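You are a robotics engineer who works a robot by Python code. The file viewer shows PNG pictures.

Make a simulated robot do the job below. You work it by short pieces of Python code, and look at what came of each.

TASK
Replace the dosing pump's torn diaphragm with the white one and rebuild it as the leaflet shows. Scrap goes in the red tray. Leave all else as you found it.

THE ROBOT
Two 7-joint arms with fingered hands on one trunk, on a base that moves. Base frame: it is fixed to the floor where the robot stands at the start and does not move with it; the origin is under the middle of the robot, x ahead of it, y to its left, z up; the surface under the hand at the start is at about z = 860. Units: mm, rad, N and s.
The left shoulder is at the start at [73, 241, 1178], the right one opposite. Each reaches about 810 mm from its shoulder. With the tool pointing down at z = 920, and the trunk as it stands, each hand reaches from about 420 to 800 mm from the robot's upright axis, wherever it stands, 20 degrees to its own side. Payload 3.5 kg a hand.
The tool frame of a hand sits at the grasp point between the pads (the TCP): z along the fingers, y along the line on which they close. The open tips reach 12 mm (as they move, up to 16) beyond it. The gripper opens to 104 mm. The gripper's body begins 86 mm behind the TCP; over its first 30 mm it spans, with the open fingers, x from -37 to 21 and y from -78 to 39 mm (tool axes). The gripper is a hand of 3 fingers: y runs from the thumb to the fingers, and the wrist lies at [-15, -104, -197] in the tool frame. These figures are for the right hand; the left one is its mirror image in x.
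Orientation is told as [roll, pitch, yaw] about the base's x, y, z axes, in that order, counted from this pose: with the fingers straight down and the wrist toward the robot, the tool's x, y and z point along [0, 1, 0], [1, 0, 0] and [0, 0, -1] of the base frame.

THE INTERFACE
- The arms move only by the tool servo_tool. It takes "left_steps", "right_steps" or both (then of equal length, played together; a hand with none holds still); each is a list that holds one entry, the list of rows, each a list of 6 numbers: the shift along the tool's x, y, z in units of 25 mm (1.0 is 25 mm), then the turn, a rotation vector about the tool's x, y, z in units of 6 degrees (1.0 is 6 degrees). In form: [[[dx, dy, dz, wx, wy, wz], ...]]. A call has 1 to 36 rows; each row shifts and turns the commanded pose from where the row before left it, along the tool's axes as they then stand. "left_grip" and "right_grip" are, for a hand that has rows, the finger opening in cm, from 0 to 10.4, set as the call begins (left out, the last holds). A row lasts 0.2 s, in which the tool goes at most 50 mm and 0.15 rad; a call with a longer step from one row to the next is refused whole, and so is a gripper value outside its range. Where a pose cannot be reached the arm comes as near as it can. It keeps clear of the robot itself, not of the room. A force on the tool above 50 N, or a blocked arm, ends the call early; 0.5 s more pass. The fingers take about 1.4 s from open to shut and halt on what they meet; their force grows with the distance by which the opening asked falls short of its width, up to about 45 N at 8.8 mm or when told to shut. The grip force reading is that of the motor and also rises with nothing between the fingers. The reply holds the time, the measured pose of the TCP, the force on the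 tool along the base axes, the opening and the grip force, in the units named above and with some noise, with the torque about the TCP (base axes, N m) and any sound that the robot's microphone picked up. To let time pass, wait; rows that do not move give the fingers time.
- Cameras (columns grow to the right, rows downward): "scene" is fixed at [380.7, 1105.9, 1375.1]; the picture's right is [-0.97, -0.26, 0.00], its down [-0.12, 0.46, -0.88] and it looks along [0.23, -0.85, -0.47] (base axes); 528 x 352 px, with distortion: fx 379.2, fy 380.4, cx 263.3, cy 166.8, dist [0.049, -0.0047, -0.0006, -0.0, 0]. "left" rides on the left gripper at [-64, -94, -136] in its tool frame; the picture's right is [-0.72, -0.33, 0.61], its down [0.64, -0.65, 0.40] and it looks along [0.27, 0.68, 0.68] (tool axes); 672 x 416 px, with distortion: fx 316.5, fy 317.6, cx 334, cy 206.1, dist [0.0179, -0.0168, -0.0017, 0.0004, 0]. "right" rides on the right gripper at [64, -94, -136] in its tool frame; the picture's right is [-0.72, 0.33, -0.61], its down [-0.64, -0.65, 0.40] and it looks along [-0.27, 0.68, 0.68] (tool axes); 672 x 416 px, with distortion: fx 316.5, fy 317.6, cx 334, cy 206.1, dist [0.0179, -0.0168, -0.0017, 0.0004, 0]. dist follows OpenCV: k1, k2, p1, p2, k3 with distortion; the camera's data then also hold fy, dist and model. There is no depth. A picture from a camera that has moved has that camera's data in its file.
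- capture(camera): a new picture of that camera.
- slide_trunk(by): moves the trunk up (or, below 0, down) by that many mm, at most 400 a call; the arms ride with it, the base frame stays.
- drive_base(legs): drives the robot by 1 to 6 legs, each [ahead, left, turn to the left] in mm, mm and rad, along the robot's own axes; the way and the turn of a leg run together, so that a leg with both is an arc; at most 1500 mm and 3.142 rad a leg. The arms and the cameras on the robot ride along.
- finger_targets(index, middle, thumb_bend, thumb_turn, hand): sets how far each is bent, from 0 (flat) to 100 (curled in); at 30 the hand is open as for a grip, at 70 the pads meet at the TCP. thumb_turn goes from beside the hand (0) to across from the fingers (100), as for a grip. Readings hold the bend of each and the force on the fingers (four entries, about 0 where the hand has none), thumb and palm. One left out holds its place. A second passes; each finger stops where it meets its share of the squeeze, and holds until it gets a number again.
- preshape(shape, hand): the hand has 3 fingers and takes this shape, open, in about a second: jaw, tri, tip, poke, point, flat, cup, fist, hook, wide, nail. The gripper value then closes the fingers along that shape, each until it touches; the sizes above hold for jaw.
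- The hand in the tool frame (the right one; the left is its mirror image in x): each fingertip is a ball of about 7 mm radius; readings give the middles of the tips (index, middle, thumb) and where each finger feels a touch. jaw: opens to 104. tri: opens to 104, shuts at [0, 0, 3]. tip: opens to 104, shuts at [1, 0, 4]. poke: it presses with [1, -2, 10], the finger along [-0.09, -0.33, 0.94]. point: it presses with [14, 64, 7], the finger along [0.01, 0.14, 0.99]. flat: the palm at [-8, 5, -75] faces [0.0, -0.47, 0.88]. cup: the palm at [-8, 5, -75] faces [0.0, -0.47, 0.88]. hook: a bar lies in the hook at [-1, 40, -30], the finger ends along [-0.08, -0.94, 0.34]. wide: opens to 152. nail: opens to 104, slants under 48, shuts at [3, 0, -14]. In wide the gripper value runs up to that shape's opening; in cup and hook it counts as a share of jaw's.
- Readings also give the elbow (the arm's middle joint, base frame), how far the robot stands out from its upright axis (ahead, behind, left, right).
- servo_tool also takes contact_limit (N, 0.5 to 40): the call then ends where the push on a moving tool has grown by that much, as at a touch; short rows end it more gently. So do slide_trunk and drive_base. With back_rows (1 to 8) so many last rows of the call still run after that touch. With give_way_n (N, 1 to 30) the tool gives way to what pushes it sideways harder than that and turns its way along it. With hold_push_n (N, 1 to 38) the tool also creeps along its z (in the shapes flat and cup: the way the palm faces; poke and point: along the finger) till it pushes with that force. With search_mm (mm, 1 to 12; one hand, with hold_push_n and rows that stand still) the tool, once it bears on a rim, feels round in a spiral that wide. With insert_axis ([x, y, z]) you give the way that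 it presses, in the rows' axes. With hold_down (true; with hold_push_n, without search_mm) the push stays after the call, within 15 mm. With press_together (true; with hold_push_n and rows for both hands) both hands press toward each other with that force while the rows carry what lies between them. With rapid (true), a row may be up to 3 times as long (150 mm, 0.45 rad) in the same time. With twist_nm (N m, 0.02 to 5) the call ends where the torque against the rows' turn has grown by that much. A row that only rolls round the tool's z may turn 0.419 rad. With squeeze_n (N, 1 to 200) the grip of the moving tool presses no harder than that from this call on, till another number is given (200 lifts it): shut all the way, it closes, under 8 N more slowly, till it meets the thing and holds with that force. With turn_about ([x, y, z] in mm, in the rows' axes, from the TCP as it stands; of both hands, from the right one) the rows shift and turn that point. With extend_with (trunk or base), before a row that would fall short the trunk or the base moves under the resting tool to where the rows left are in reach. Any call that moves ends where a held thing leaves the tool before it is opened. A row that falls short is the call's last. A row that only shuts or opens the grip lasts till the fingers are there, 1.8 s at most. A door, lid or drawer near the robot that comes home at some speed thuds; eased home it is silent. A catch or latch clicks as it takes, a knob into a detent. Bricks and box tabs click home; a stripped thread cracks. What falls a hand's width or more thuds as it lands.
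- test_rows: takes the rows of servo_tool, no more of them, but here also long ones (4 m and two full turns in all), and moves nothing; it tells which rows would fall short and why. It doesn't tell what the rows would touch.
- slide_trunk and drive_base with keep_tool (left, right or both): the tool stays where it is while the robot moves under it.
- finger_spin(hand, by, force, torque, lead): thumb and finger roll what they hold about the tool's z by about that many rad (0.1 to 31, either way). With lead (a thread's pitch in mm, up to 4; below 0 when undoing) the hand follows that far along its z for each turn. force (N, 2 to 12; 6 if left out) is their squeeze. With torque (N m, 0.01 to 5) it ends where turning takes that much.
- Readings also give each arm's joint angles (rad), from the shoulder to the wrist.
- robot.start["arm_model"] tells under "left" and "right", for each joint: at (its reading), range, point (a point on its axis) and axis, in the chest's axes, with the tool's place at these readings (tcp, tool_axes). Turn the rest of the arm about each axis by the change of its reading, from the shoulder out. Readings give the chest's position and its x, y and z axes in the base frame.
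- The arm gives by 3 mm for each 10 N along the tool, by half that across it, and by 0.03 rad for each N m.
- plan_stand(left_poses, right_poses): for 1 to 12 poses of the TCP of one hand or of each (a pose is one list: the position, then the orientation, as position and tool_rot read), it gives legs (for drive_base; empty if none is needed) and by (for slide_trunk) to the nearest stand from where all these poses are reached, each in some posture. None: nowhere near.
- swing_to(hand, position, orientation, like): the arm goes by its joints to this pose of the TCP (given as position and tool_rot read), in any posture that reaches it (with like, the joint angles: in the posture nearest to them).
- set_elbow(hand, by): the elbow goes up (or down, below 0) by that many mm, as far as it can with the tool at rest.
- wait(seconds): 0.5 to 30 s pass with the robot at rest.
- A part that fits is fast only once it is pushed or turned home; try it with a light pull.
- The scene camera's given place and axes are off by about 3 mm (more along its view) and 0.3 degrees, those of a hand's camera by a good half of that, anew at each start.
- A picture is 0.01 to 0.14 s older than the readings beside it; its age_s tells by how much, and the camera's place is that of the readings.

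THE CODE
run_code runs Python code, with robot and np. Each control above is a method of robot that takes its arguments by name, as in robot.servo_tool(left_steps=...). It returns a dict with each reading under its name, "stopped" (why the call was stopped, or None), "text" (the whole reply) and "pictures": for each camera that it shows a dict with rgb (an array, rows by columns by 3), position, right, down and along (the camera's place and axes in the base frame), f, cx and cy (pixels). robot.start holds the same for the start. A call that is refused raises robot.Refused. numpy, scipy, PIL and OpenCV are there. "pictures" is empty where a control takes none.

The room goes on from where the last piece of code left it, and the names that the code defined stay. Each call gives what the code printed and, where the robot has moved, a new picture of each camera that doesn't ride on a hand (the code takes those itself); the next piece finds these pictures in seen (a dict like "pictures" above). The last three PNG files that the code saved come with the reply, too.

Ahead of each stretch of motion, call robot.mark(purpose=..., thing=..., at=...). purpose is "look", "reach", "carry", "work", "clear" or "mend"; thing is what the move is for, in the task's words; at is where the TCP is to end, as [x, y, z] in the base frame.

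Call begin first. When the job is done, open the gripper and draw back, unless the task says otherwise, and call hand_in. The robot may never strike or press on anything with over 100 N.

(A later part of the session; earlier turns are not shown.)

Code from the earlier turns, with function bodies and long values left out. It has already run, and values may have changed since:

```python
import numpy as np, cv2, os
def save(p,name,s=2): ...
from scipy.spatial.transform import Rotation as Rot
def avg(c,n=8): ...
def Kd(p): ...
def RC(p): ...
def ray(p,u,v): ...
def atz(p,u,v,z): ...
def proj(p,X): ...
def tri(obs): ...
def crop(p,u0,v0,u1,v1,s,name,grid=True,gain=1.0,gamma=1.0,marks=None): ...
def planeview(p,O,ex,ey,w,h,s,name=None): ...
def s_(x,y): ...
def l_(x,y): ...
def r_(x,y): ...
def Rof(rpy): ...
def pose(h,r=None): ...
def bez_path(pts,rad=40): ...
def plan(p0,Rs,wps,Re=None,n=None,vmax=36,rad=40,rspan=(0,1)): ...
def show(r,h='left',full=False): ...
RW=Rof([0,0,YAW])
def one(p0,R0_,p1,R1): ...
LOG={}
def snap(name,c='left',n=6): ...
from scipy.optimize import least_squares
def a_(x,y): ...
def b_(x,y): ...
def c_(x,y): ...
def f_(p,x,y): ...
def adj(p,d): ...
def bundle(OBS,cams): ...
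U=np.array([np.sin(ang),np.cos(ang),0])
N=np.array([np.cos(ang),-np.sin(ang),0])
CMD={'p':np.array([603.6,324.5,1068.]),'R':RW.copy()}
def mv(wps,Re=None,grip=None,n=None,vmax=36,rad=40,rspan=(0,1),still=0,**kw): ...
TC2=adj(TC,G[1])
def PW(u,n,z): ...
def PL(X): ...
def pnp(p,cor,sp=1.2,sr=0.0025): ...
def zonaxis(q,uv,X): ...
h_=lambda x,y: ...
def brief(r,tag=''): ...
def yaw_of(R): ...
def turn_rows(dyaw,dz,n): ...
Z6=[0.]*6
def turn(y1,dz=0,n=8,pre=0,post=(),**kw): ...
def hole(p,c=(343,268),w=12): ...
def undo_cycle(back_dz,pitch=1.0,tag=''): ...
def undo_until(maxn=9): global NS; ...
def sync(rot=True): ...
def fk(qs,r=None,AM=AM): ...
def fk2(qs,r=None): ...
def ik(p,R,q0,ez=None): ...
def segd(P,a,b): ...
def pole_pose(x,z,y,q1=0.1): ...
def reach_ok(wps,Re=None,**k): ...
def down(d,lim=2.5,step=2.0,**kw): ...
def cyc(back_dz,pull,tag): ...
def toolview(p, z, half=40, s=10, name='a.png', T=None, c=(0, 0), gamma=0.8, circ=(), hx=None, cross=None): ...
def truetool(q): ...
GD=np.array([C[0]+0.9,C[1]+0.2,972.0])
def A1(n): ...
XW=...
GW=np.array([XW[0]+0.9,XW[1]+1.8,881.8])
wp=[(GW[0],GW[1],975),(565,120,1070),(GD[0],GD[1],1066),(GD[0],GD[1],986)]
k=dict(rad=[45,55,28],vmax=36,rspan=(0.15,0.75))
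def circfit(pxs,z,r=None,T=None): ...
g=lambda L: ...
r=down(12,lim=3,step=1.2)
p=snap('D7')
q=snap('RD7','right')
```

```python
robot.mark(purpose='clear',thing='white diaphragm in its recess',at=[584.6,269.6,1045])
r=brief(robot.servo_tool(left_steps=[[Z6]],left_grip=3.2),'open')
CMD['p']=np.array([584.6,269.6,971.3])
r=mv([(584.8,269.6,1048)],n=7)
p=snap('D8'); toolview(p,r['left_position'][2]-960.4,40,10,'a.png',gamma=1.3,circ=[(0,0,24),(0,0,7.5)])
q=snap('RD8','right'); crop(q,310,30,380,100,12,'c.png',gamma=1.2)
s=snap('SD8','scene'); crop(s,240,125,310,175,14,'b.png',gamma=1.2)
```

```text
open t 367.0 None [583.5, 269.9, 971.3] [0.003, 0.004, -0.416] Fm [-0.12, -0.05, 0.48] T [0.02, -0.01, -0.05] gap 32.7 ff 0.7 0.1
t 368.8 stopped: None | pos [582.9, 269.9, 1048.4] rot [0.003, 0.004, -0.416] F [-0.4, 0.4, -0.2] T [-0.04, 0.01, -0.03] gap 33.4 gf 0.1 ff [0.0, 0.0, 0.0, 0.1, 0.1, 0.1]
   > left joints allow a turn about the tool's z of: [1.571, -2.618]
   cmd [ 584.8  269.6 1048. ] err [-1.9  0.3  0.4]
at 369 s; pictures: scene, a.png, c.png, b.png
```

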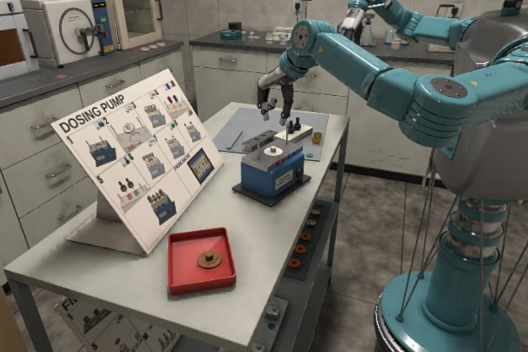

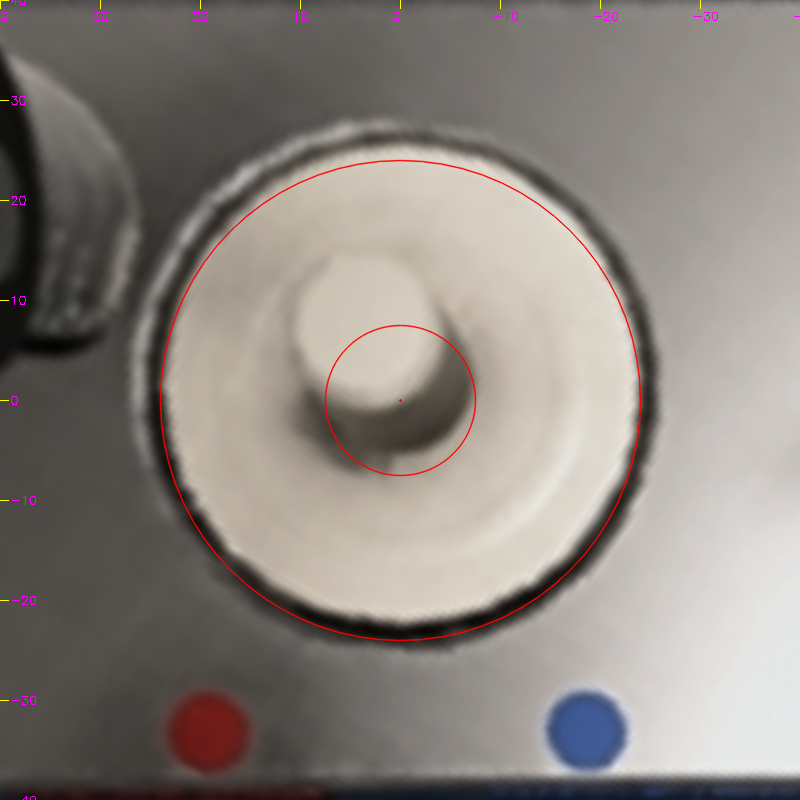

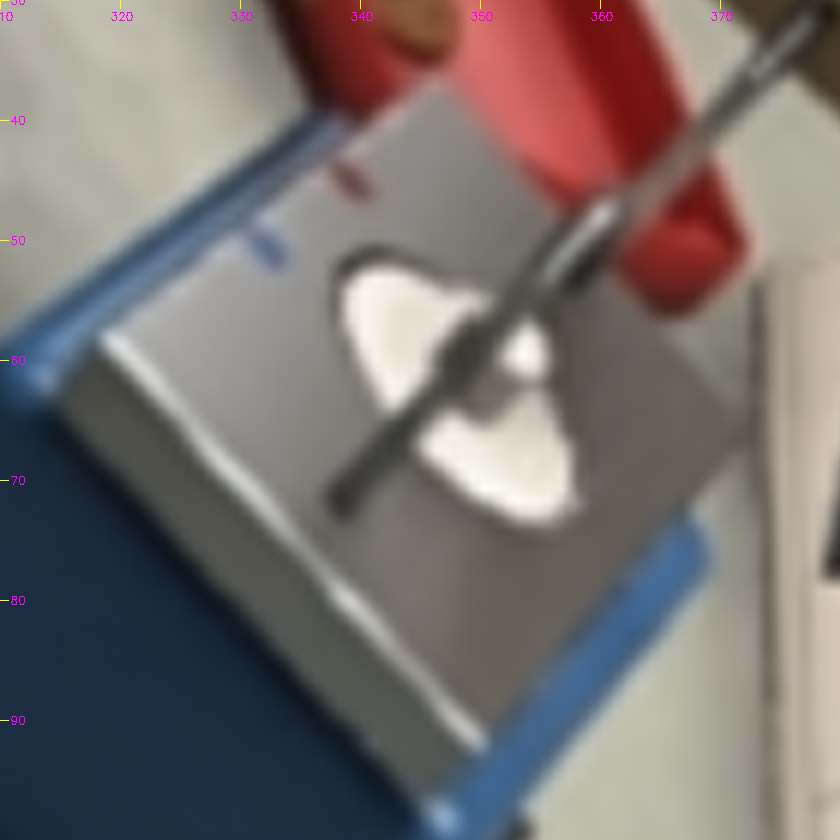

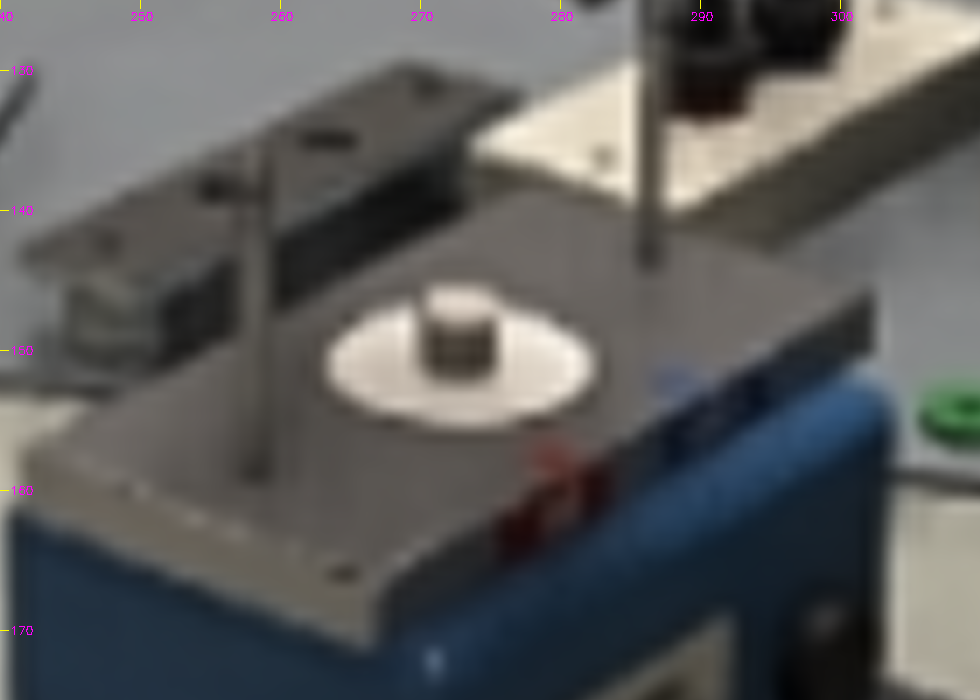

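```python
robot.mark(purpose='reach',thing='pump head on the mat',at=[591.8,-37.9,884.5])
r=brief(robot.preshape(shape='jaw',hand='left'),'jaw')
RH=Rof([-0.002,-0.0015,-0.415]); CMD['R']=Rof([0.003,0.004,-0.416]); CMD['p']=np.array([584.0,269.7,1048.2])
wp=[(586,240,1062),(589,80,1055),(591.8,-37.9,1000),(591.8,-37.9,912)]
k=dict(rad=[15,60,45],vmax=40)
assert reach_ok(wp,RH,**k)
r=mv(wp,RH,grip=7.4,still=2,**k)
p=snap('H6'); toolview(p,r['left_position'][2]-889.7,45,7,'a.png',hx=85,circ=[(59.5,0,3),(-56.5,0,3)])
toolview(LOG['head_mat'],885-889.7,45,7,'b.png',hx=85,circ=[(59.5,0,3),(-56.5,0,3)])
```

```text
jaw t 369.7 None [582.9, 269.7, 1048.3] [0.003, 0.004, -0.416] Fm None T [0.01, 0.02, 0.03] gap 95.5 ff 0.1 0.1
t 373.3 stopped: None | pos [593.1, -36.6, 913.3] rot [-0.002, -0.001, -0.416] F [-0.4, -0.3, 0.2] T [0.01, 0.04, -0.01] gap 72.2 gf 0.1 ff [0.0, 0.0, 0.1, 0.0, 0.0, 0.0]
   > left_mean force: [0.05, -0.17, 0.07]
   > right_mean force: [-0.12, -0.01, 0.13]
   > left joints allow a turn about the tool's z of: [1.222, -1.222]
   cmd [591.8 -37.9 912. ] err [1.3 1.3 1.3]
at 373 s; pictures: scene, a.png, b.png
```

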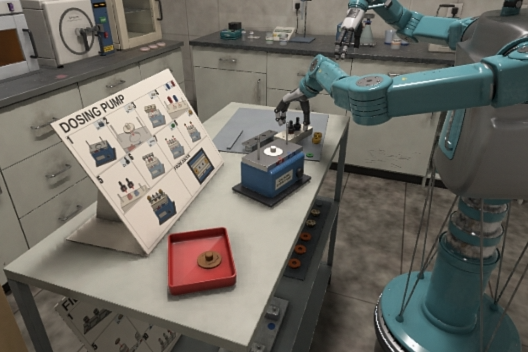

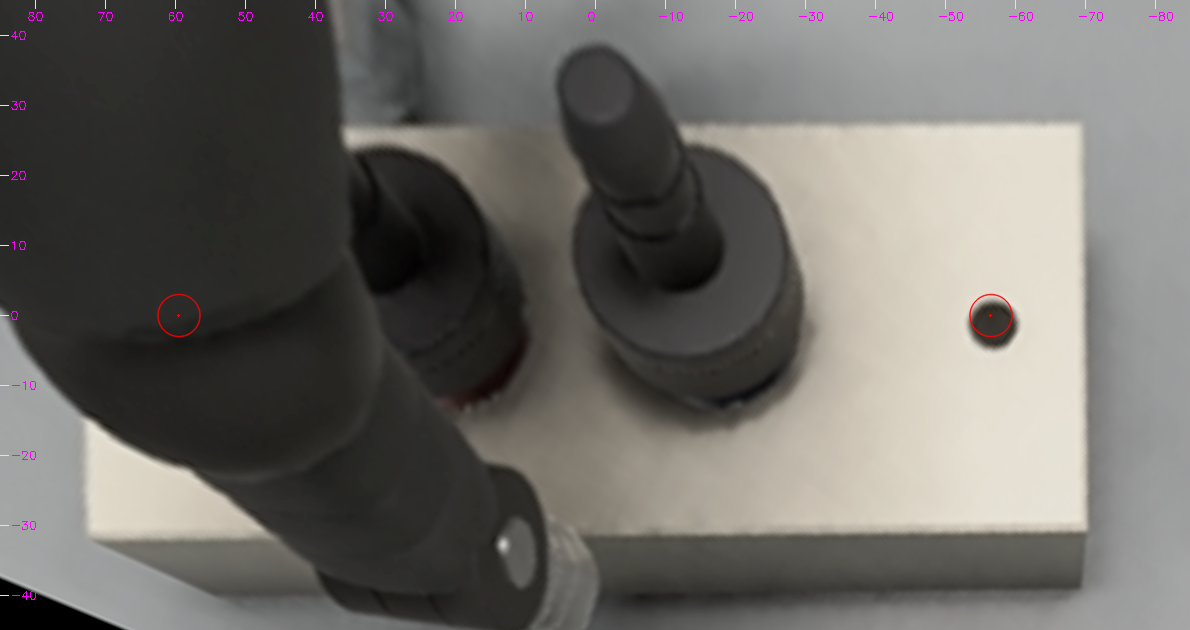

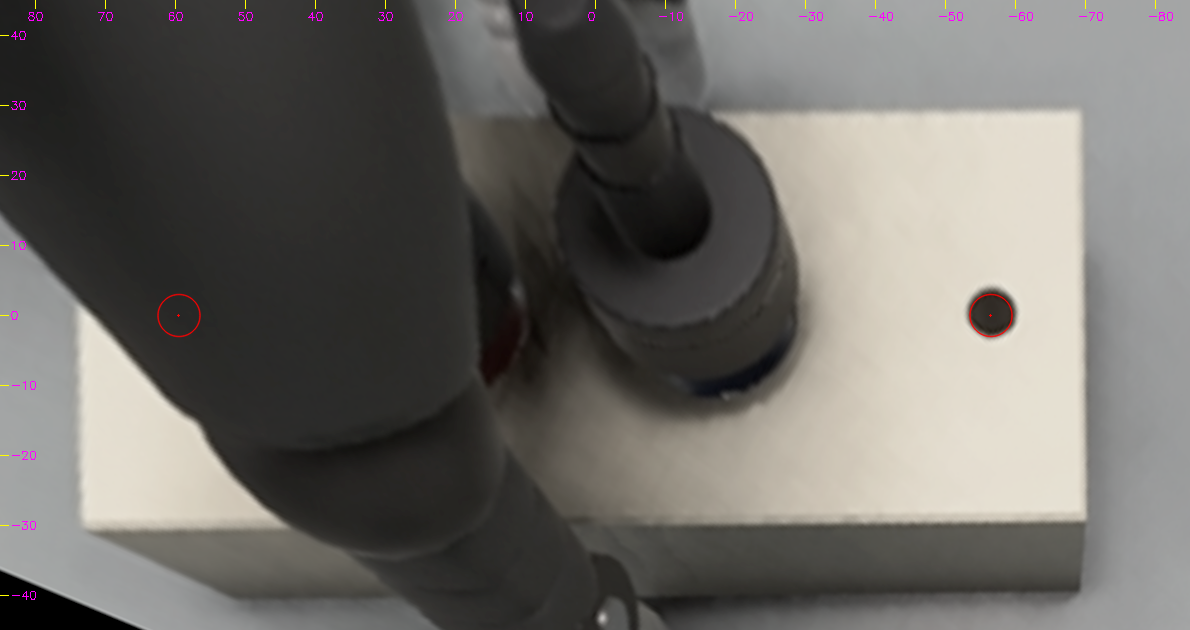

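```python
mv([(590.7,-37.8,900),(590.7,-37.8,884.0)],n=4,rad=6)
r=brief(robot.servo_tool(left_steps=[[Z6]*3],left_grip=0,squeeze_n=18),'shut'); print(r['left_fingertips'],r.get('left_touch'),r['left_finger forces'])
p=snap('H7'); toolview(p,-5,45,7,'b.png',hx=85,circ=[(59.5,0,3),(-56.5,0,3)])
robot.mark(purpose='carry',thing='pump head onto the studs',at=[584.8,268.9,979.5])
wp=[(590.7,-37.8,975),(589,60,1064),(584.8,268.9,1064),(584.8,268.9,1047)]
k=dict(rad=[45,60,14],vmax=27)
if r['left_finger forces'][4]>10 and reach_ok(wp,RH,**k):
    r=mv(wp,RH,still=2,**k); print(r['left_joint angles'],r['left_elbow'])
    p=snap('H8'); crop(p,270,140,560,400,4,'a.png',gamma=0.8)
    q=snap('RH8','right'); crop(q,290,0,410,120,8,'c.png',gamma=0.8)
```

```text
t 374.5 stopped: None | pos [592.1, -38.6, 884.7] rot [-0.004, -0.001, -0.416] F [-1.0, 0.9, -0.2] T [0.02, 0.03, -0.02] gap 72.2 gf 0.0 ff [0.0, 0.0, 0.0, 0.1, 0.0, 0.0]
   > left joints allow a turn about the tool's z of: [1.222, -1.222]
   cmd [590.7 -37.8 884. ] err [ 1.4 -0.8  0.7]
shut t 376.1 None [592.0, -38.4, 884.3] [-0.002, 0.0, -0.416] Fm [-0.21, 0.34, -0.08] T [0.01, 0.0, -0.05] gap 51.6 ff 10.6 16.6
[[-5.7, 31.2, 3.6], [10.8, 32.2, 4.1], [0.5, -35.5, 2.5]] [[-5.9, 27.8, 4.0], [10.2, 27.2, 4.3], [0.5, -31.0, 3.3]] [10.6, 5.7, 0.0, 0.1, 16.6, 0.1]
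t 381.6 stopped: None | pos [584.8, 269.0, 1046.4] rot [-0.005, -0.003, -0.414] F [0.4, -0.1, -2.7] T [-0.01, -0.03, 0.01] gap 49.0 gf 18.6 ff [10.6, 7.2, 0.1, 0.0, 17.7, 0.1]
   > left_mean force: [0.56, -0.08, -3.17]
   > left_touch: [[-6.1, 27.2, 4.3], [10.7, 26.7, 3.6], [0.8, -31.6, 2.8]]
   > right_mean force: [-0.4, 0.21, 0.15]
   > left joints allow a turn about the tool's z of: [1.571, -2.618]
   cmd [ 584.8  268.9 1047. ] err [ 0.   0.1 -0.6]
[1.593, 0.955, -1.192, 1.651, 1.356, -1.223, 0.269] [269.3, 470.9, 1167.9]
at 382 s; pictures: scene, b.png, a.png, c.png
```

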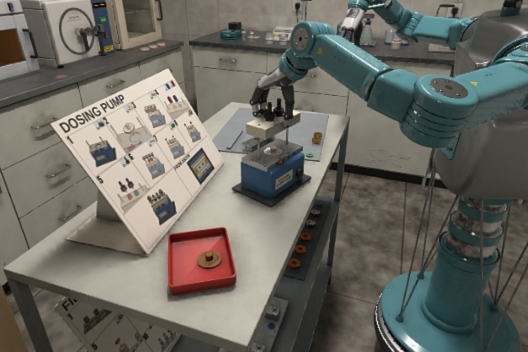

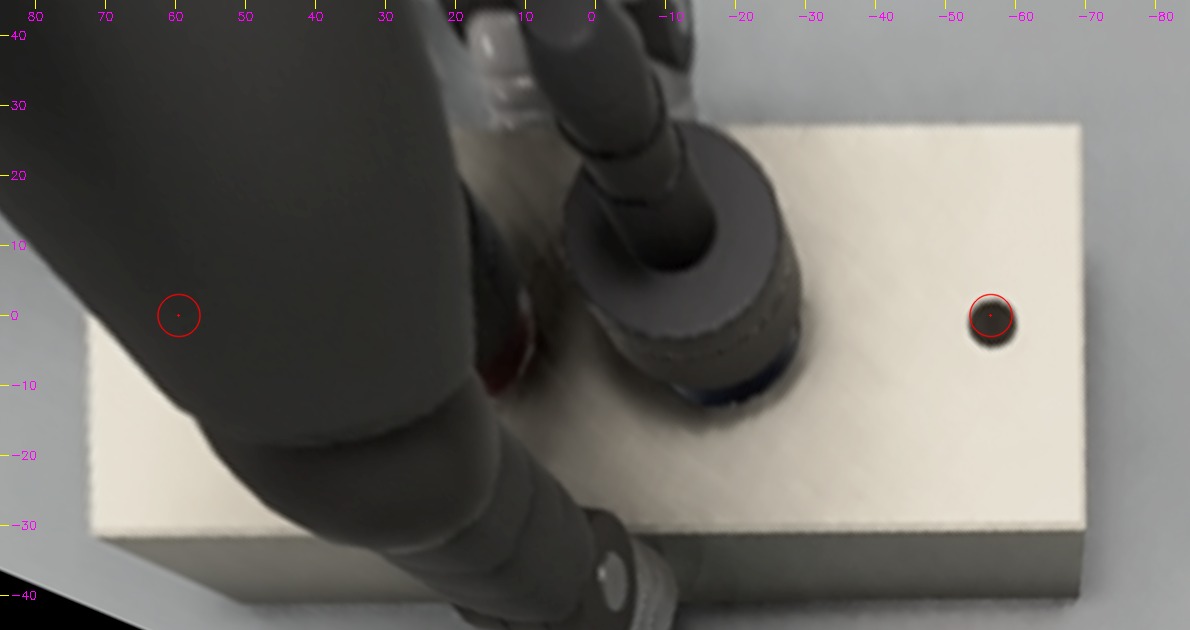

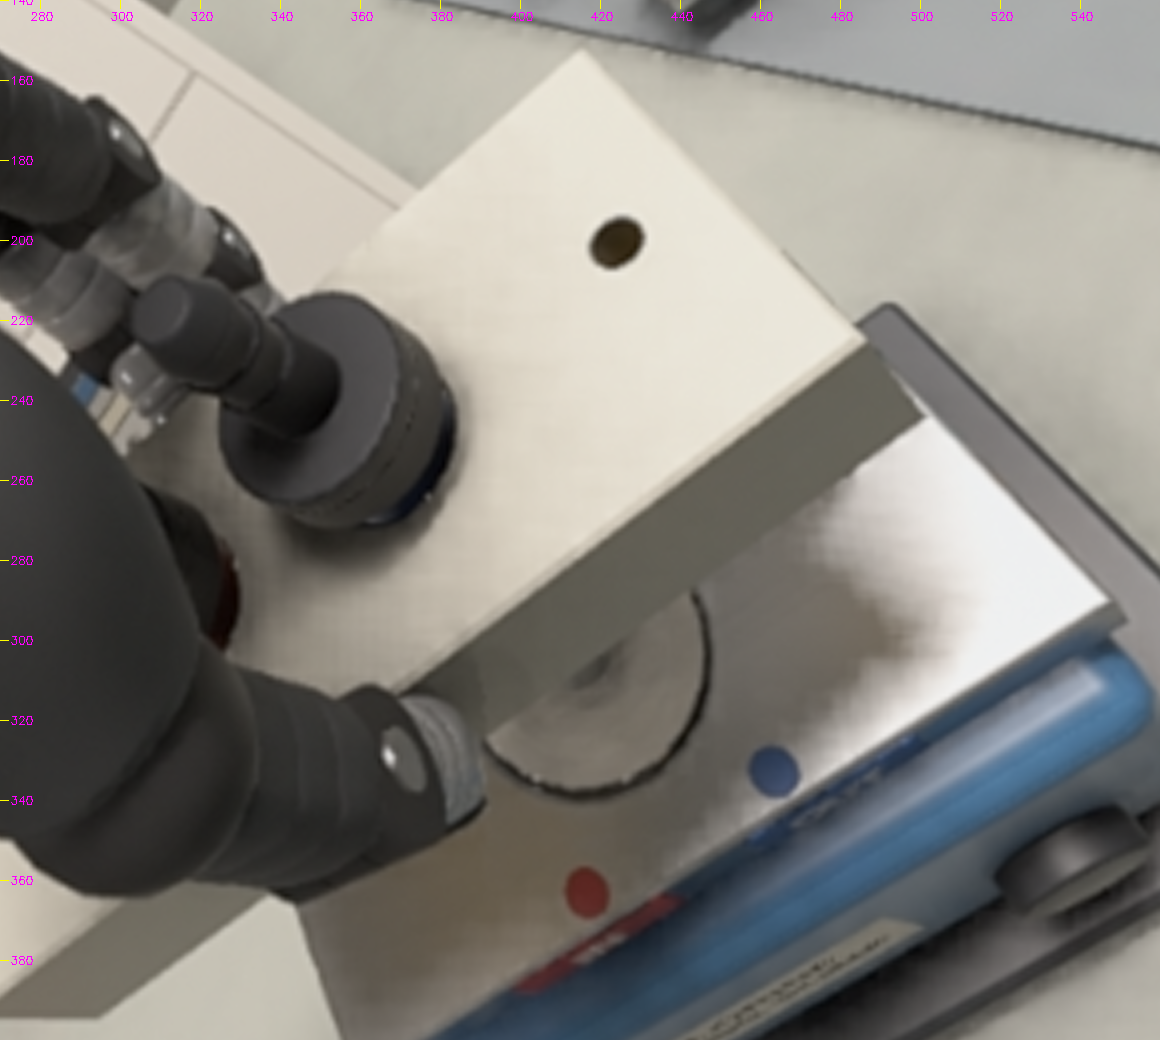

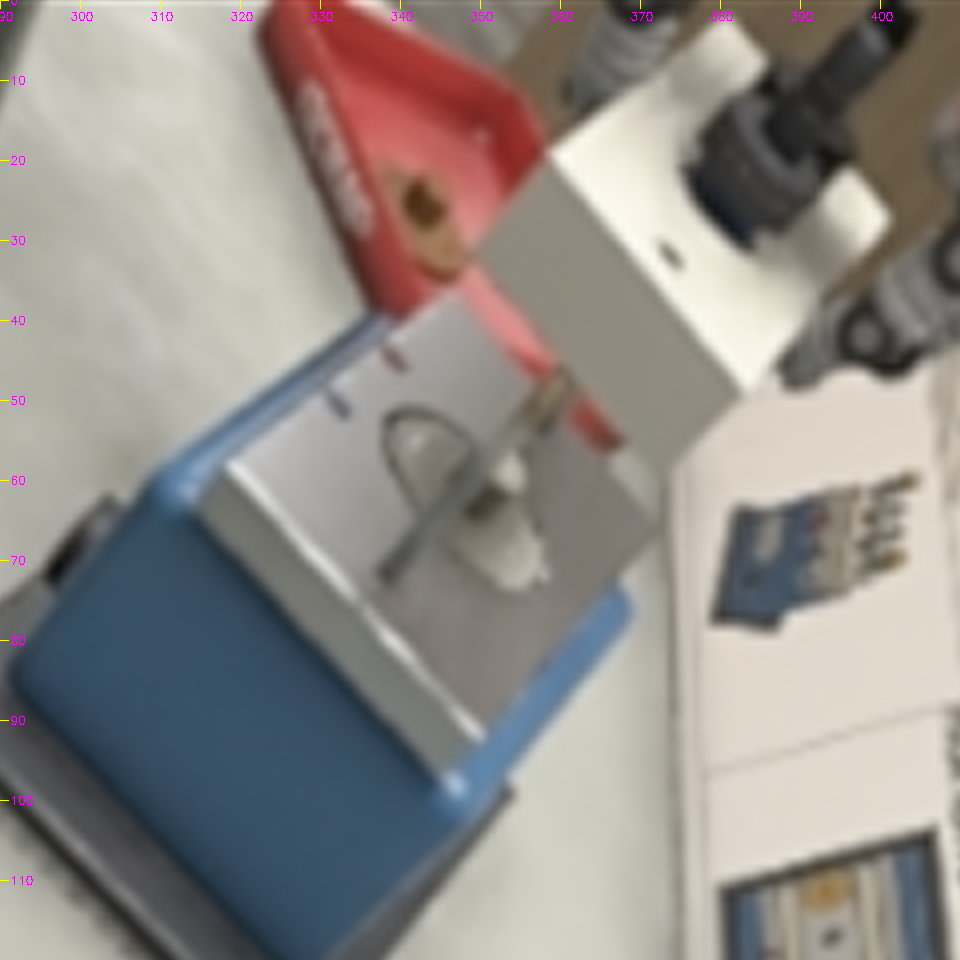

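```python
from scipy.ndimage import map_coordinates, gaussian_filter
def edgefit(p,T,segs,X0,free=(0,1,2,3,4,5),iters=4,w=3.5,circles=(),prior=(3,3,3,.03,.03,.03),draw=None):
    # object pose (t, rotvec) in the frame of camera model T
    img=p['f32']; ch=[gaussian_filter(img[...,c],0.5) for c in range(3)]
    S=[];Dd=[]
    for a,b,n in segs:
        a=np.array(a,float);b=np.array(b,float)
        for s in np.linspace(0,1,n): S.append(a+(b-a)*s); Dd.append((b-a)/np.linalg.norm(b-a))
    for c,rad,a0,a1,n in circles:
        for an in np.radians(np.linspace(a0,a1,n)): S.append(np.array(c)+rad*np.array([np.cos(an),np.sin(an),0])); Dd.append(np.array([-np.sin(an),np.cos(an),0]))
    S=np.array(S);Dd=np.array(Dd); x=np.array(X0,float); x00=x.copy()
    tf=lambda x,P:P@Rot.from_rotvec(x[3:]).as_matrix().T+x[:3]
    for it in range(iters):
        uv=proj(T,tf(x,S)); d=proj(T,tf(x,S+Dd*.1))-uv; d/=np.linalg.norm(d,axis=1)[:,None]; nrm=np.c_[-d[:,1],d[:,0]]
        ww=w if it<2 else 2.0; ss=np.arange(-ww,ww+.01,.1); prof=0
        for c in ch:
            v=np.mean([map_coordinates(c,[(uv[:,1,None]+nrm[:,1,None]*ss+d[:,1,None]*o),(uv[:,0,None]+nrm[:,0,None]*ss+d[:,0,None]*o)],order=3) for o in (-1,0,1)],0)
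            prof=prof+np.gradient(v,axis=1)**2
        j=prof.argmax(1); tgt=uv+nrm*ss[j][:,None]; ok=(j>0)&(j<len(ss)-1)&(np.sqrt(prof.max(1))*10>3)
        def res(y):
            xx=x.copy(); xx[list(free)]=y
            return np.r_[(((proj(T,tf(xx,S))-tgt)*nrm).sum(1))[ok]/0.3,(xx-x00)/np.array(prior)]
        s=least_squares(res,x[list(free)],loss='soft_l1',x_scale=np.array([1,1,1,.01,.01,.01])[list(free)]); x[list(free)]=s.x
    if draw: crop(p,*draw,marks=proj(T,tf(x,S[ok])))
    return x,np.median(np.abs(s.fun[:-6]))*.3,ok.mean()
# head frame: origin mid of top face, tool axes (z down)
HS=[((-71,-27,0),(-71,27,0),14),((-69,29,0),(-35,29,0),12),((-69,-29,0),(-15,-29,0),16),((-69,-29,24),(-18,-29,24),16),((-71,-29,2),(-71,-29,22),6),((52,-29,0),(69,-29,0),6),((45,-29,24),(69,-29,24),8),((71,-29,2),(71,-29,22),6),((71,-27,0),(71,-10,0),6)]
HC=[((-58,0,0),3.4,0,340,14)]
DS=[((-70,-39.6,0),(60,-39.6,0),24),((-74.3,-37,0),(-74.3,-5,0),10),((74.3,-37,0),(74.3,-22,0),6)]
DC=[((-19,-34.5,0),4,0,340,12),((19,-34.5,0),4,0,340,12),((0,0,0),25.4,200,330,12)]
RES={}
for n in ['H3','H4','H8']:
    x,e,o=edgefit(LOG[n],TC2,HS,[1.5,-.5,-5,0,0,0],circles=HC,draw=(240,140,560,410,4,'a.png') if n=='H8' else None)
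    z=LOG[n]['r']['left_position'][2]-960.4
    y,e2,o2=edgefit(LOG[n],TC2,DS,[1.2,0,z,0,0,0],circles=DC[:2] if n=='H3' else DC,free=(0,1,2,5),draw=(240,140,560,410,4,'b.png') if n=='H8' else None)
    Rh=Rot.from_rotvec(x[3:]).as_matrix(); Rp=Rot.from_rotvec(y[3:]).as_matrix()
    print(n,x.round(3),round(e,2),round(o,2),'|',y.round(3),round(e2,2),round(o2,2))
    print('   hole bottoms - studs',[(Rh@[u,0,24]+x[:3]-(Rp@[u,0,-61.6]+y[:3])).round(2) for u in (-58,58)])
```

```text
H3 [ 1.768 -1.169 -4.987  0.003 -0.028 -0.006] 0.09 0.96 | [ 1.944 -0.427 32.846  0.     0.    -0.012] 0.2 0.97
   hole bottoms - studs [array([-0.84, -1.17, 46.11]), array([-0.88, -0.44, 49.4 ])]
H4 [ 1.59  -1.334 -5.079  0.005 -0.022  0.   ] 0.11 0.98 | [ 2.034 -0.571 86.646  0.     0.    -0.012] 0.23 0.99
   hole bottoms - studs [array([-0.96, -1.57, -7.4 ]), array([-0.98, -0.18, -4.86])]
H8 [ 1.6   -1.799 -4.263  0.008 -0.004 -0.013] 0.1 0.99 | [ 1.739 -0.365 85.915  0.     0.    -0.011] 0.21 0.93
   hole bottoms - studs [array([-0.24, -1.54, -4.83]), array([-0.25, -1.71, -4.33])]
at 382 s; pictures: a.png, b.png
```

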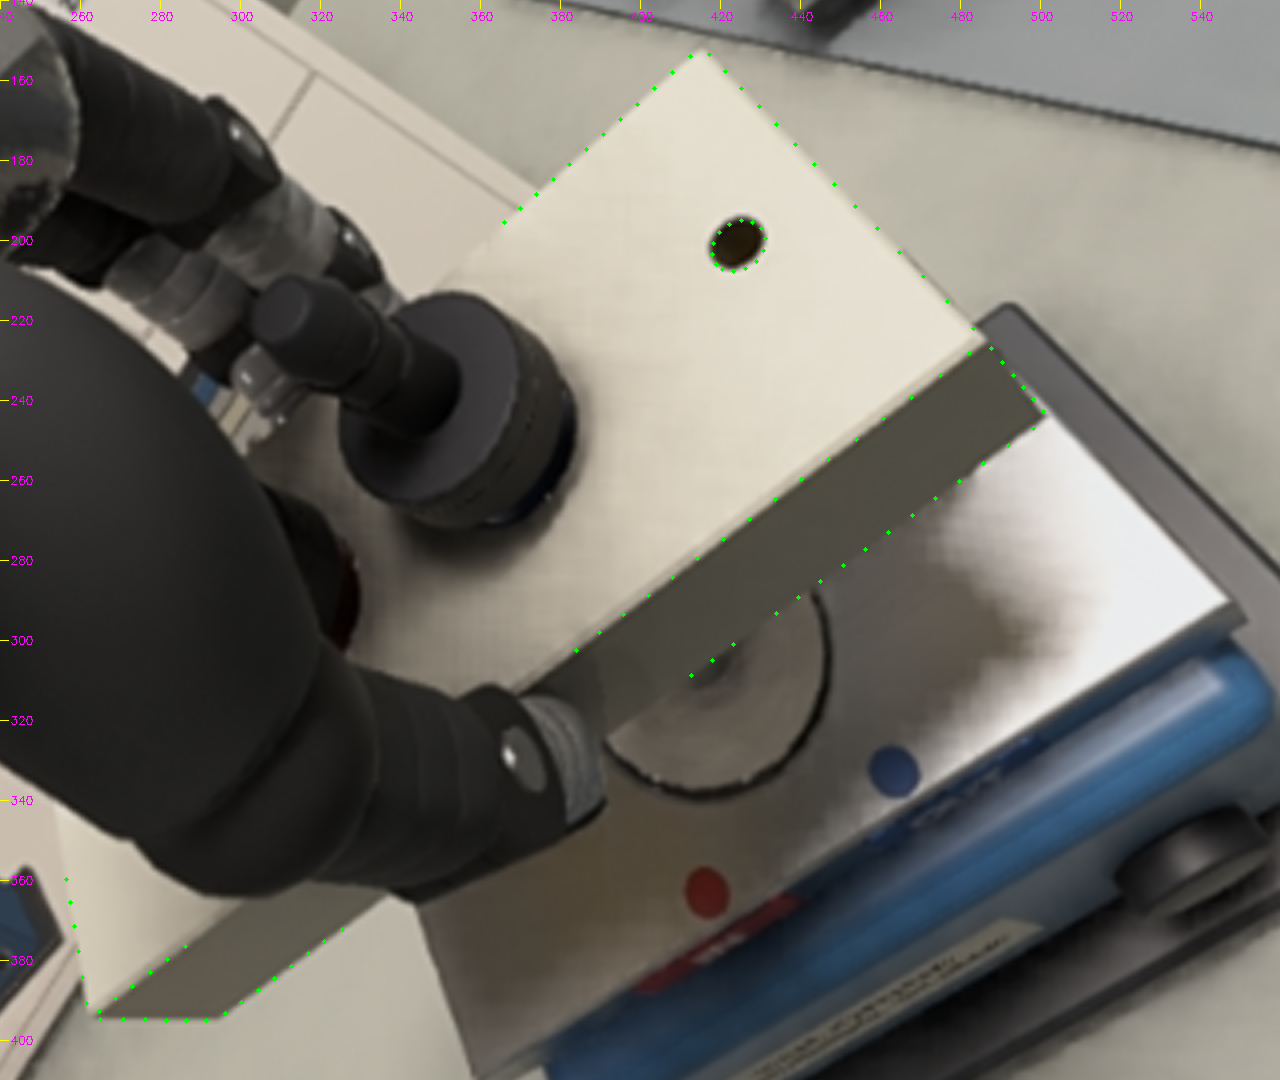

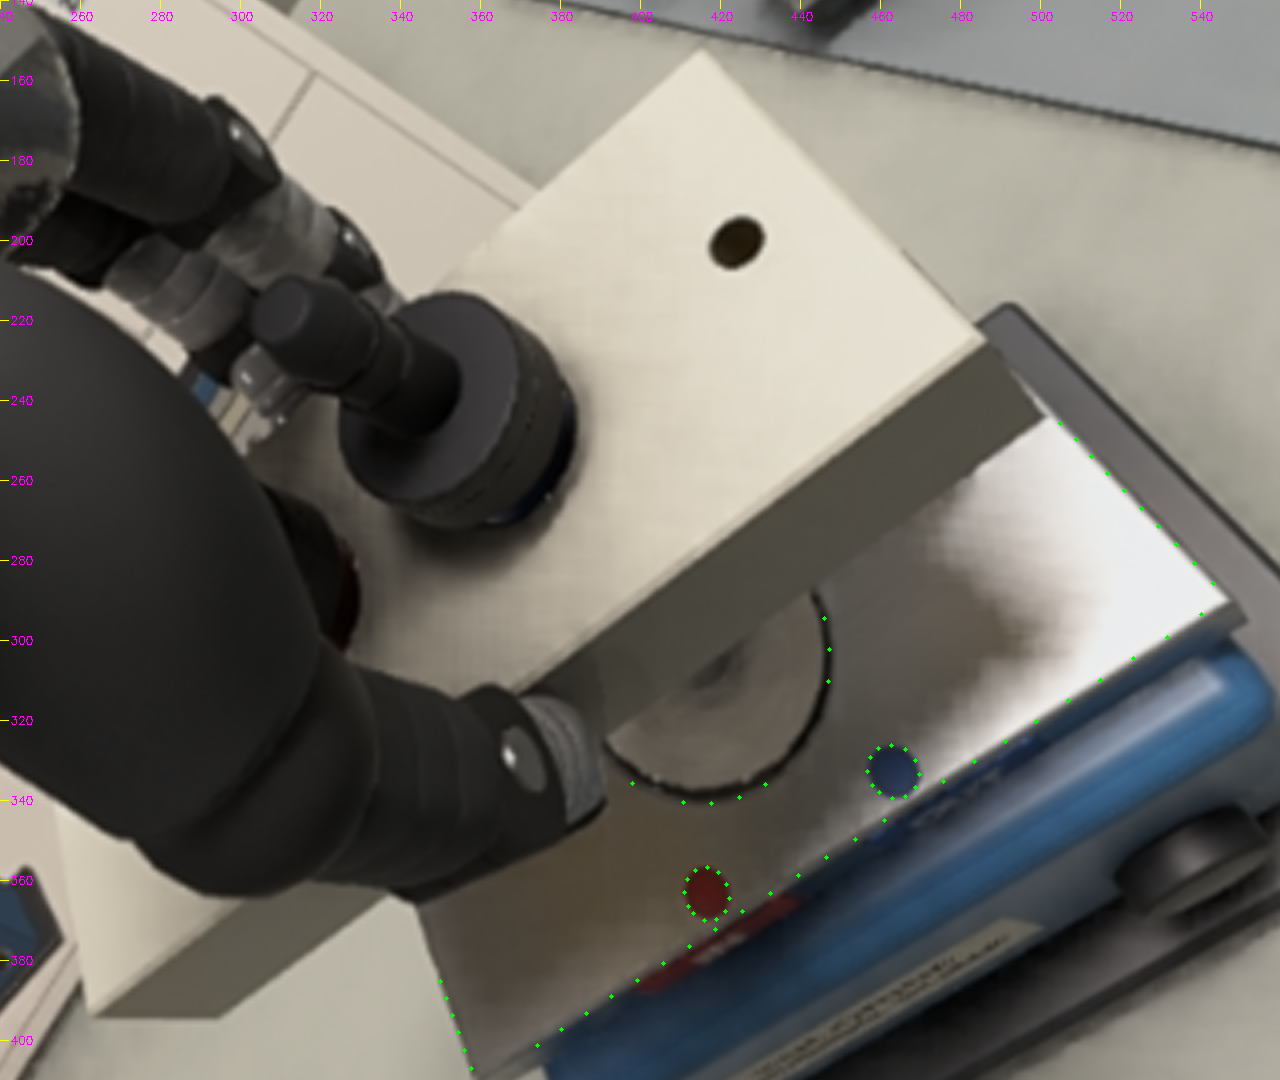

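```python
def headoff(n):
    x,e,o=edgefit(LOG[n],TC2,HS,[1.5,-1,-5,0,0,0],circles=HC)
    z=LOG[n]['r']['left_position'][2]-960.4
    y,e2,o2=edgefit(LOG[n],TC2,DS,[1.5,-.3,z,0,0,0],circles=DC[:2],free=(0,1,2,5))
    Rh=Rot.from_rotvec(x[3:]).as_matrix(); Rp=Rot.from_rotvec(y[3:]).as_matrix()
    print(n,x.round(3),y.round(3),[(Rh@[u,0,24]+x[:3]-(Rp@[u,0,0]+y[:3])).round(2) for u in (-58,58)])
headoff('H2')
d=-0.5*U+0.9*N
robot.mark(purpose='work',thing='pump head: slide down the studs',at=[584.8+d[0],268.9+d[1],979.5])
mv([CMD['p']+d+[0,0,-2]],n=2)
r=down(14,lim=4,step=1.2); print(r['left_finger forces'])
p=snap('H9'); headoff('H9'); crop(p,270,140,560,400,4,'a.png',gamma=0.8)
```

```text
H2 [ 1.611 -0.929 -5.907  0.006 -0.008  0.   ] [ 2.231  0.314 20.022  0.     0.    -0.011] [array([-0.8 , -2.01, -2.37]), array([-0.8 , -0.77, -1.49])]
t 382.3 stopped: None | pos [586.3, 268.8, 1046.1] rot [-0.005, -0.003, -0.414] F [-0.1, 0.2, -2.5] T [0.0, 0.0, -0.04] gap 49.0 gf 18.1 ff [10.6, 7.1, 0.0, 0.1, 17.7, 0.0]
   > left_touch: [[-6.0, 27.3, 4.1], [9.7, 27.3, 4.5], [-0.1, -30.3, 3.3]]
   > left joints allow a turn about the tool's z of: [1.571, -2.618]
   cmd [ 585.4  268.1 1045. ] err [0.9 0.7 1.1]
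t 385.0 stopped: None | pos [586.5, 268.3, 1030.3] rot [-0.007, -0.003, -0.415] F [1.3, -1.0, -3.2] T [0.02, -0.02, -0.04] gap 49.0 gf 18.0 ff [10.4, 6.8, 0.0, 0.1, 16.5, 0.0]
   > left_touch: [[-6.2, 26.7, 4.3], [11.5, 26.6, 4.0], [-0.1, -30.9, 2.8]]
   > left joints allow a turn about the tool's z of: [1.571, -2.618]
[10.4, 6.8, 0.0, 0.1, 16.5, 0.0]
H9 [ 1.642 -1.925 -4.09   0.005  0.015 -0.004] [ 2.782 -1.328 70.09   0.     0.    -0.012] [array([ -0.78,  -1.16, -49.32]), array([ -0.79,  -0.27, -51.05])]
at 385 s; pictures: scene, a.png
```

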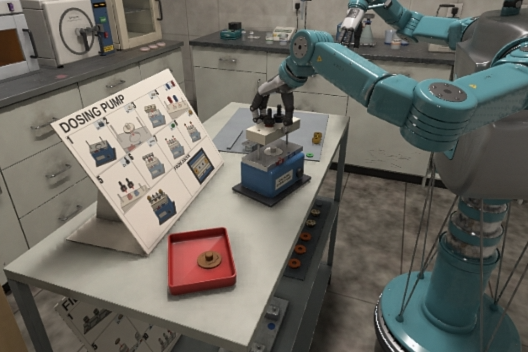

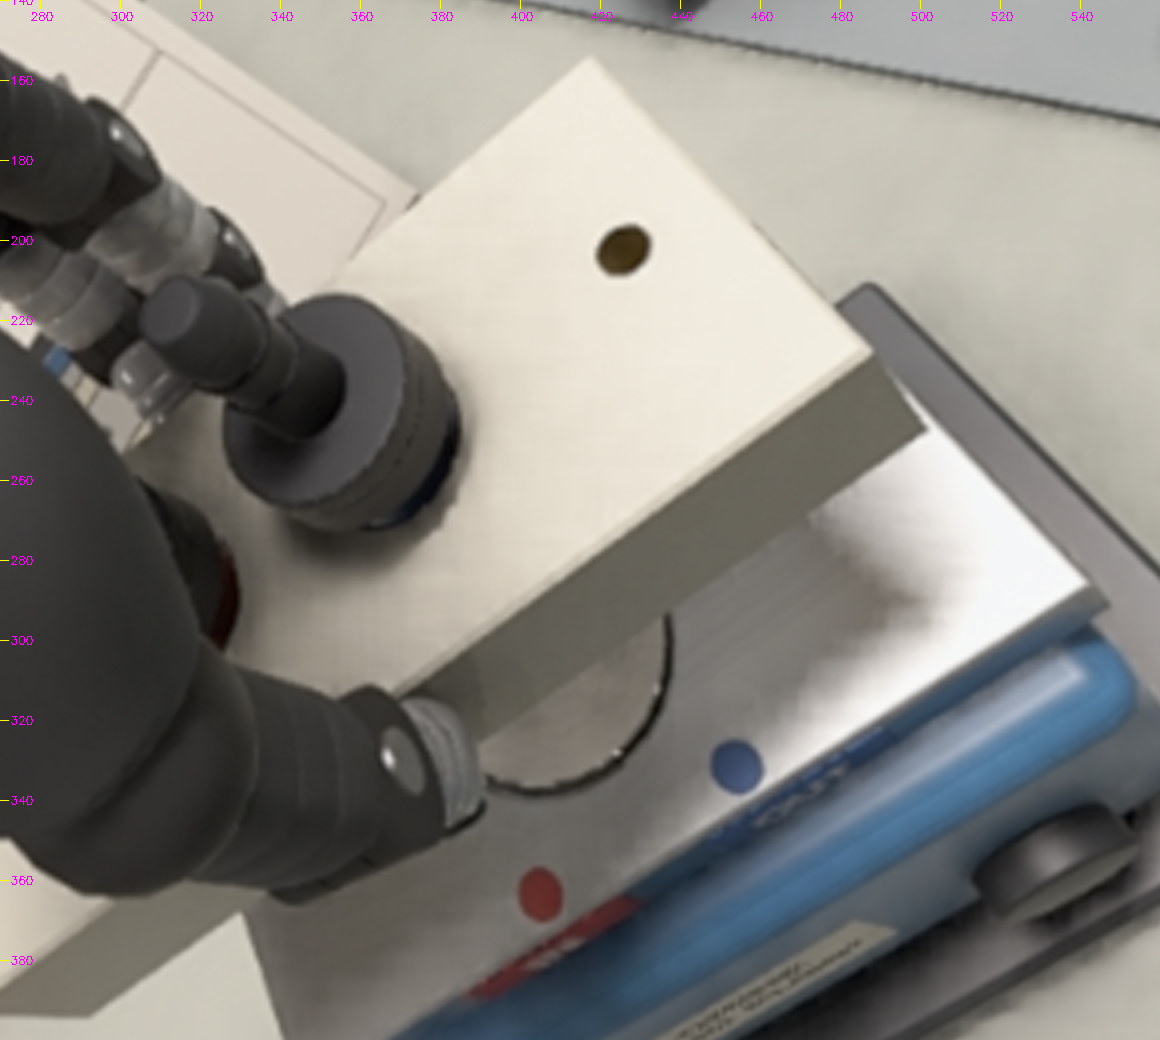

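```python
r=down(56,lim=7,step=3.5); print(r['left_finger forces'])
p=snap('H10'); headoff('H10'); crop(p,270,140,520,380,4,'a.png',gamma=0.8)
q=snap('RH10','right'); crop(q,290,0,410,120,8,'c.png',gamma=0.8)
```

```text
t 389.0 stopped: stopped in row 16 (left hand): the force on the tool changed by as much as was asked; the commanded pose now lies on the row's line, as far along as the tool got | pos [586.5, 268.3, 981.0] rot [-0.004, -0.008, -0.415] F [0.1, 0.5, -0.8] T [0.02, 0.01, -0.01] gap 49.6 gf 18.2 ff [10.3, 6.7, 0.0, 0.0, 17.1, 0.2]
   > left_touch: [[-5.3, 26.6, 4.3], [11.5, 27.1, 4.2], [1.5, -30.6, 3.3]]
   > left joints allow a turn about the tool's z of: [1.571, -2.793]
   > stopped in row 16 (left hand): the force on the tool changed by as much as was asked; the commanded pose now lies on the row's line, as far along as the tool got
[10.3, 6.7, 0.0, 0.0, 17.1, 0.2]
H10 [ 1.941 -2.181 -4.524  0.012 -0.006 -0.   ] [ 1.857 -1.891 20.937  0.     0.    -0.009] [array([-0.05, -1.13, -1.79]), array([-0.05, -0.04, -1.13])]
at 389 s; pictures: scene, a.png, c.png
```

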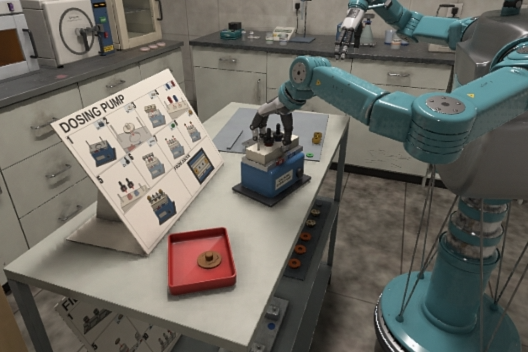

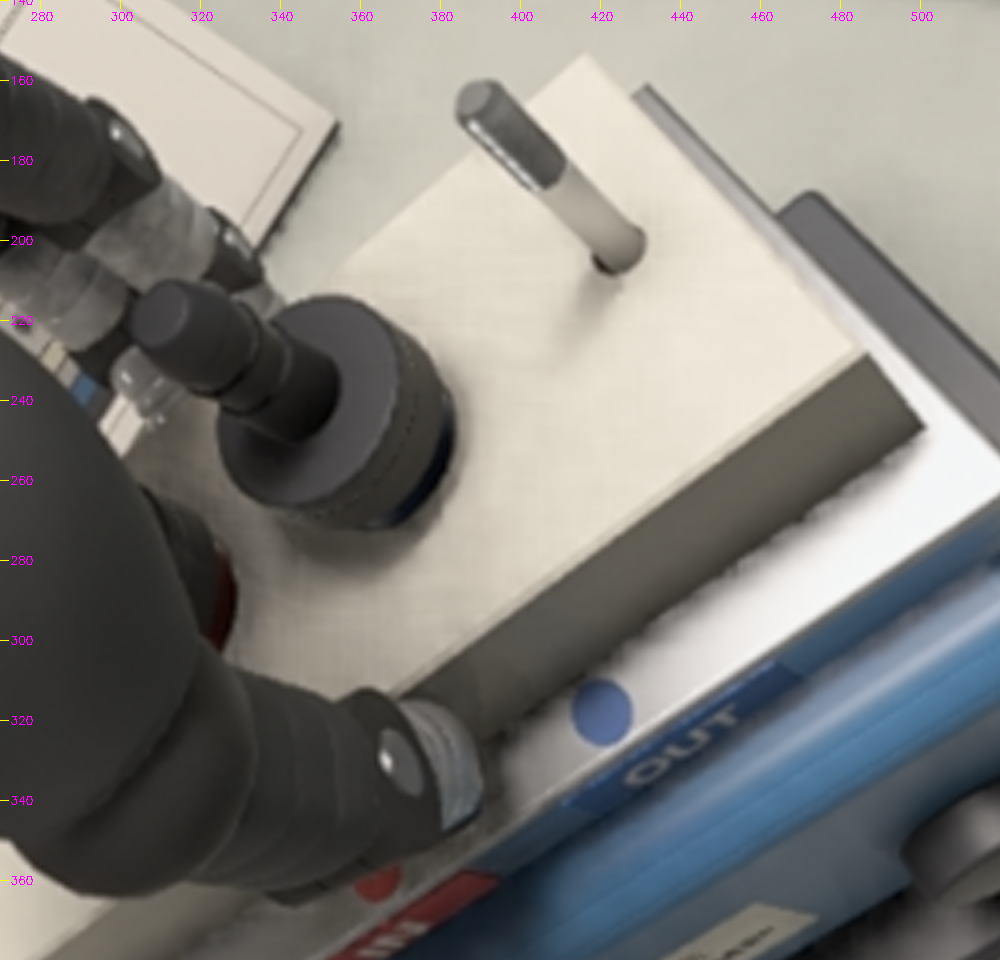

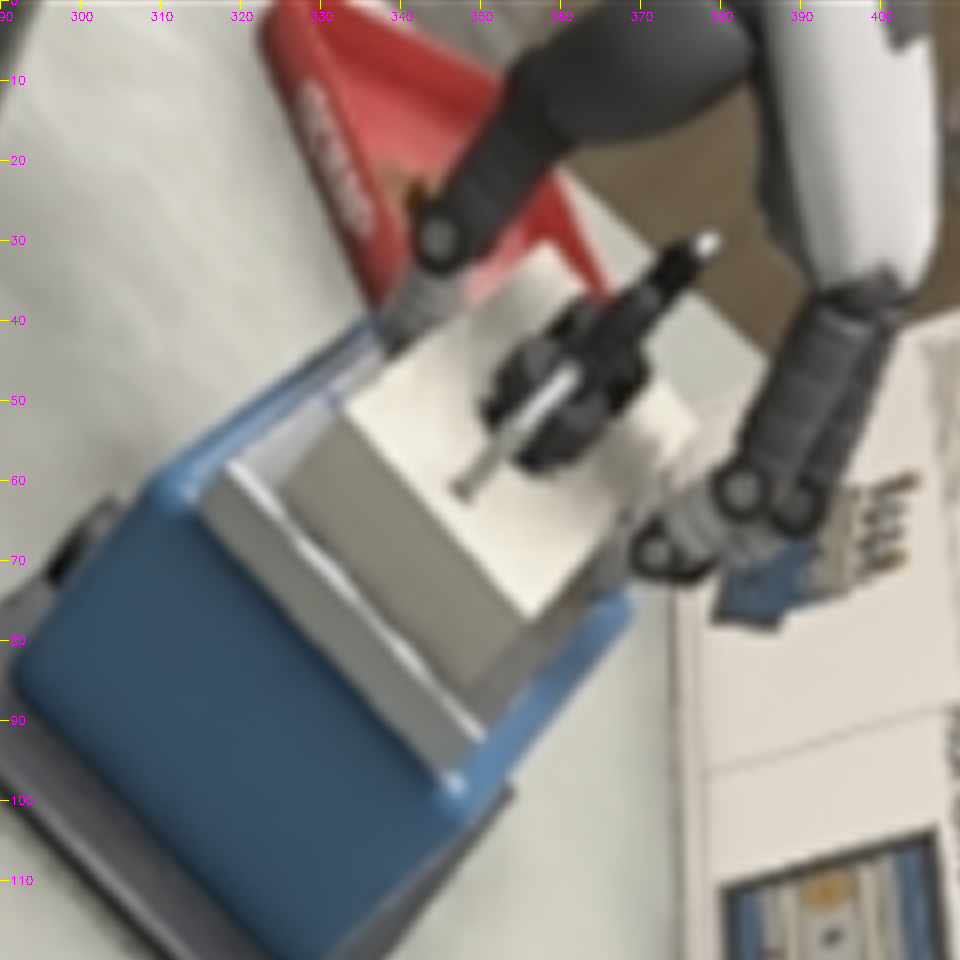

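```python
robot.mark(purpose='clear',thing='pump head on the pump',at=[586,268.3,1050])
r=brief(robot.servo_tool(left_steps=[[[0,0,0.4/25,0,0,0],Z6,Z6]],left_grip=6.9),'open')
p=snap('H11'); headoff('H11')
CMD['p']=np.array([586.2,268.3,980.6]); CMD['R']=Rof([-0.0045,-0.006,-0.415])
robot.mark(purpose='reach',thing='bridge on the mat',at=[686.5,36.3,889.7])
wp=[(586.2,268.3,1075),(660,80,1066),(686.3,36.3,990),(686.3,36.3,915)]
k=dict(rad=[26,60,45],vmax=40,rspan=(0.2,0.8))
assert reach_ok(wp,RH,**k)
r=mv(wp,RH,still=2,**k)
p=snap('B6'); toolview(p,r['left_position'][2]-890.0,45,7,'a.png',hx=85,circ=[(59.5,0,3),(-56.5,0,3)])
toolview(LOG['bridge_mat'],0,45,7,'b.png',hx=85,circ=[(59.5,0,3),(-56.5,0,3)])
q=snap('RH11','right'); crop(q,290,0,410,120,8,'c.png',gamma=0.8)
```

```text
open t 390.5 None [585.4, 268.3, 980.3] [-0.004, -0.008, -0.415] Fm [-0.24, -0.43, -0.14] T [0.0, 0.04, 0.02] gap 68.2 ff 0.0 0.0
H11 [ 2.449 -1.441 -5.782  0.012 -0.004 -0.001] [ 2.363 -0.947 19.858  0.     0.    -0.007] [array([-0.01, -1.16, -1.87]), array([-0.01, -0.42, -1.41])]
t 394.4 stopped: None | pos [687.2, 36.6, 915.2] rot [-0.003, -0.002, -0.417] F [-0.4, -1.1, -0.3] T [0.02, 0.0, 0.0] gap 67.9 gf 0.1 ff [0.1, 0.0, 0.1, 0.1, 0.0, 0.1]
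   > left_mean force: [-0.49, -0.1, 0.18]
   > right_mean force: [0.18, -0.22, -0.13]
   > left joints allow a turn about the tool's z of: [0.524, -0.873]
   cmd [686.3  36.3 915. ] err [0.9 0.3 0.2]
at 394 s; pictures: scene, a.png, b.png, c.png
```

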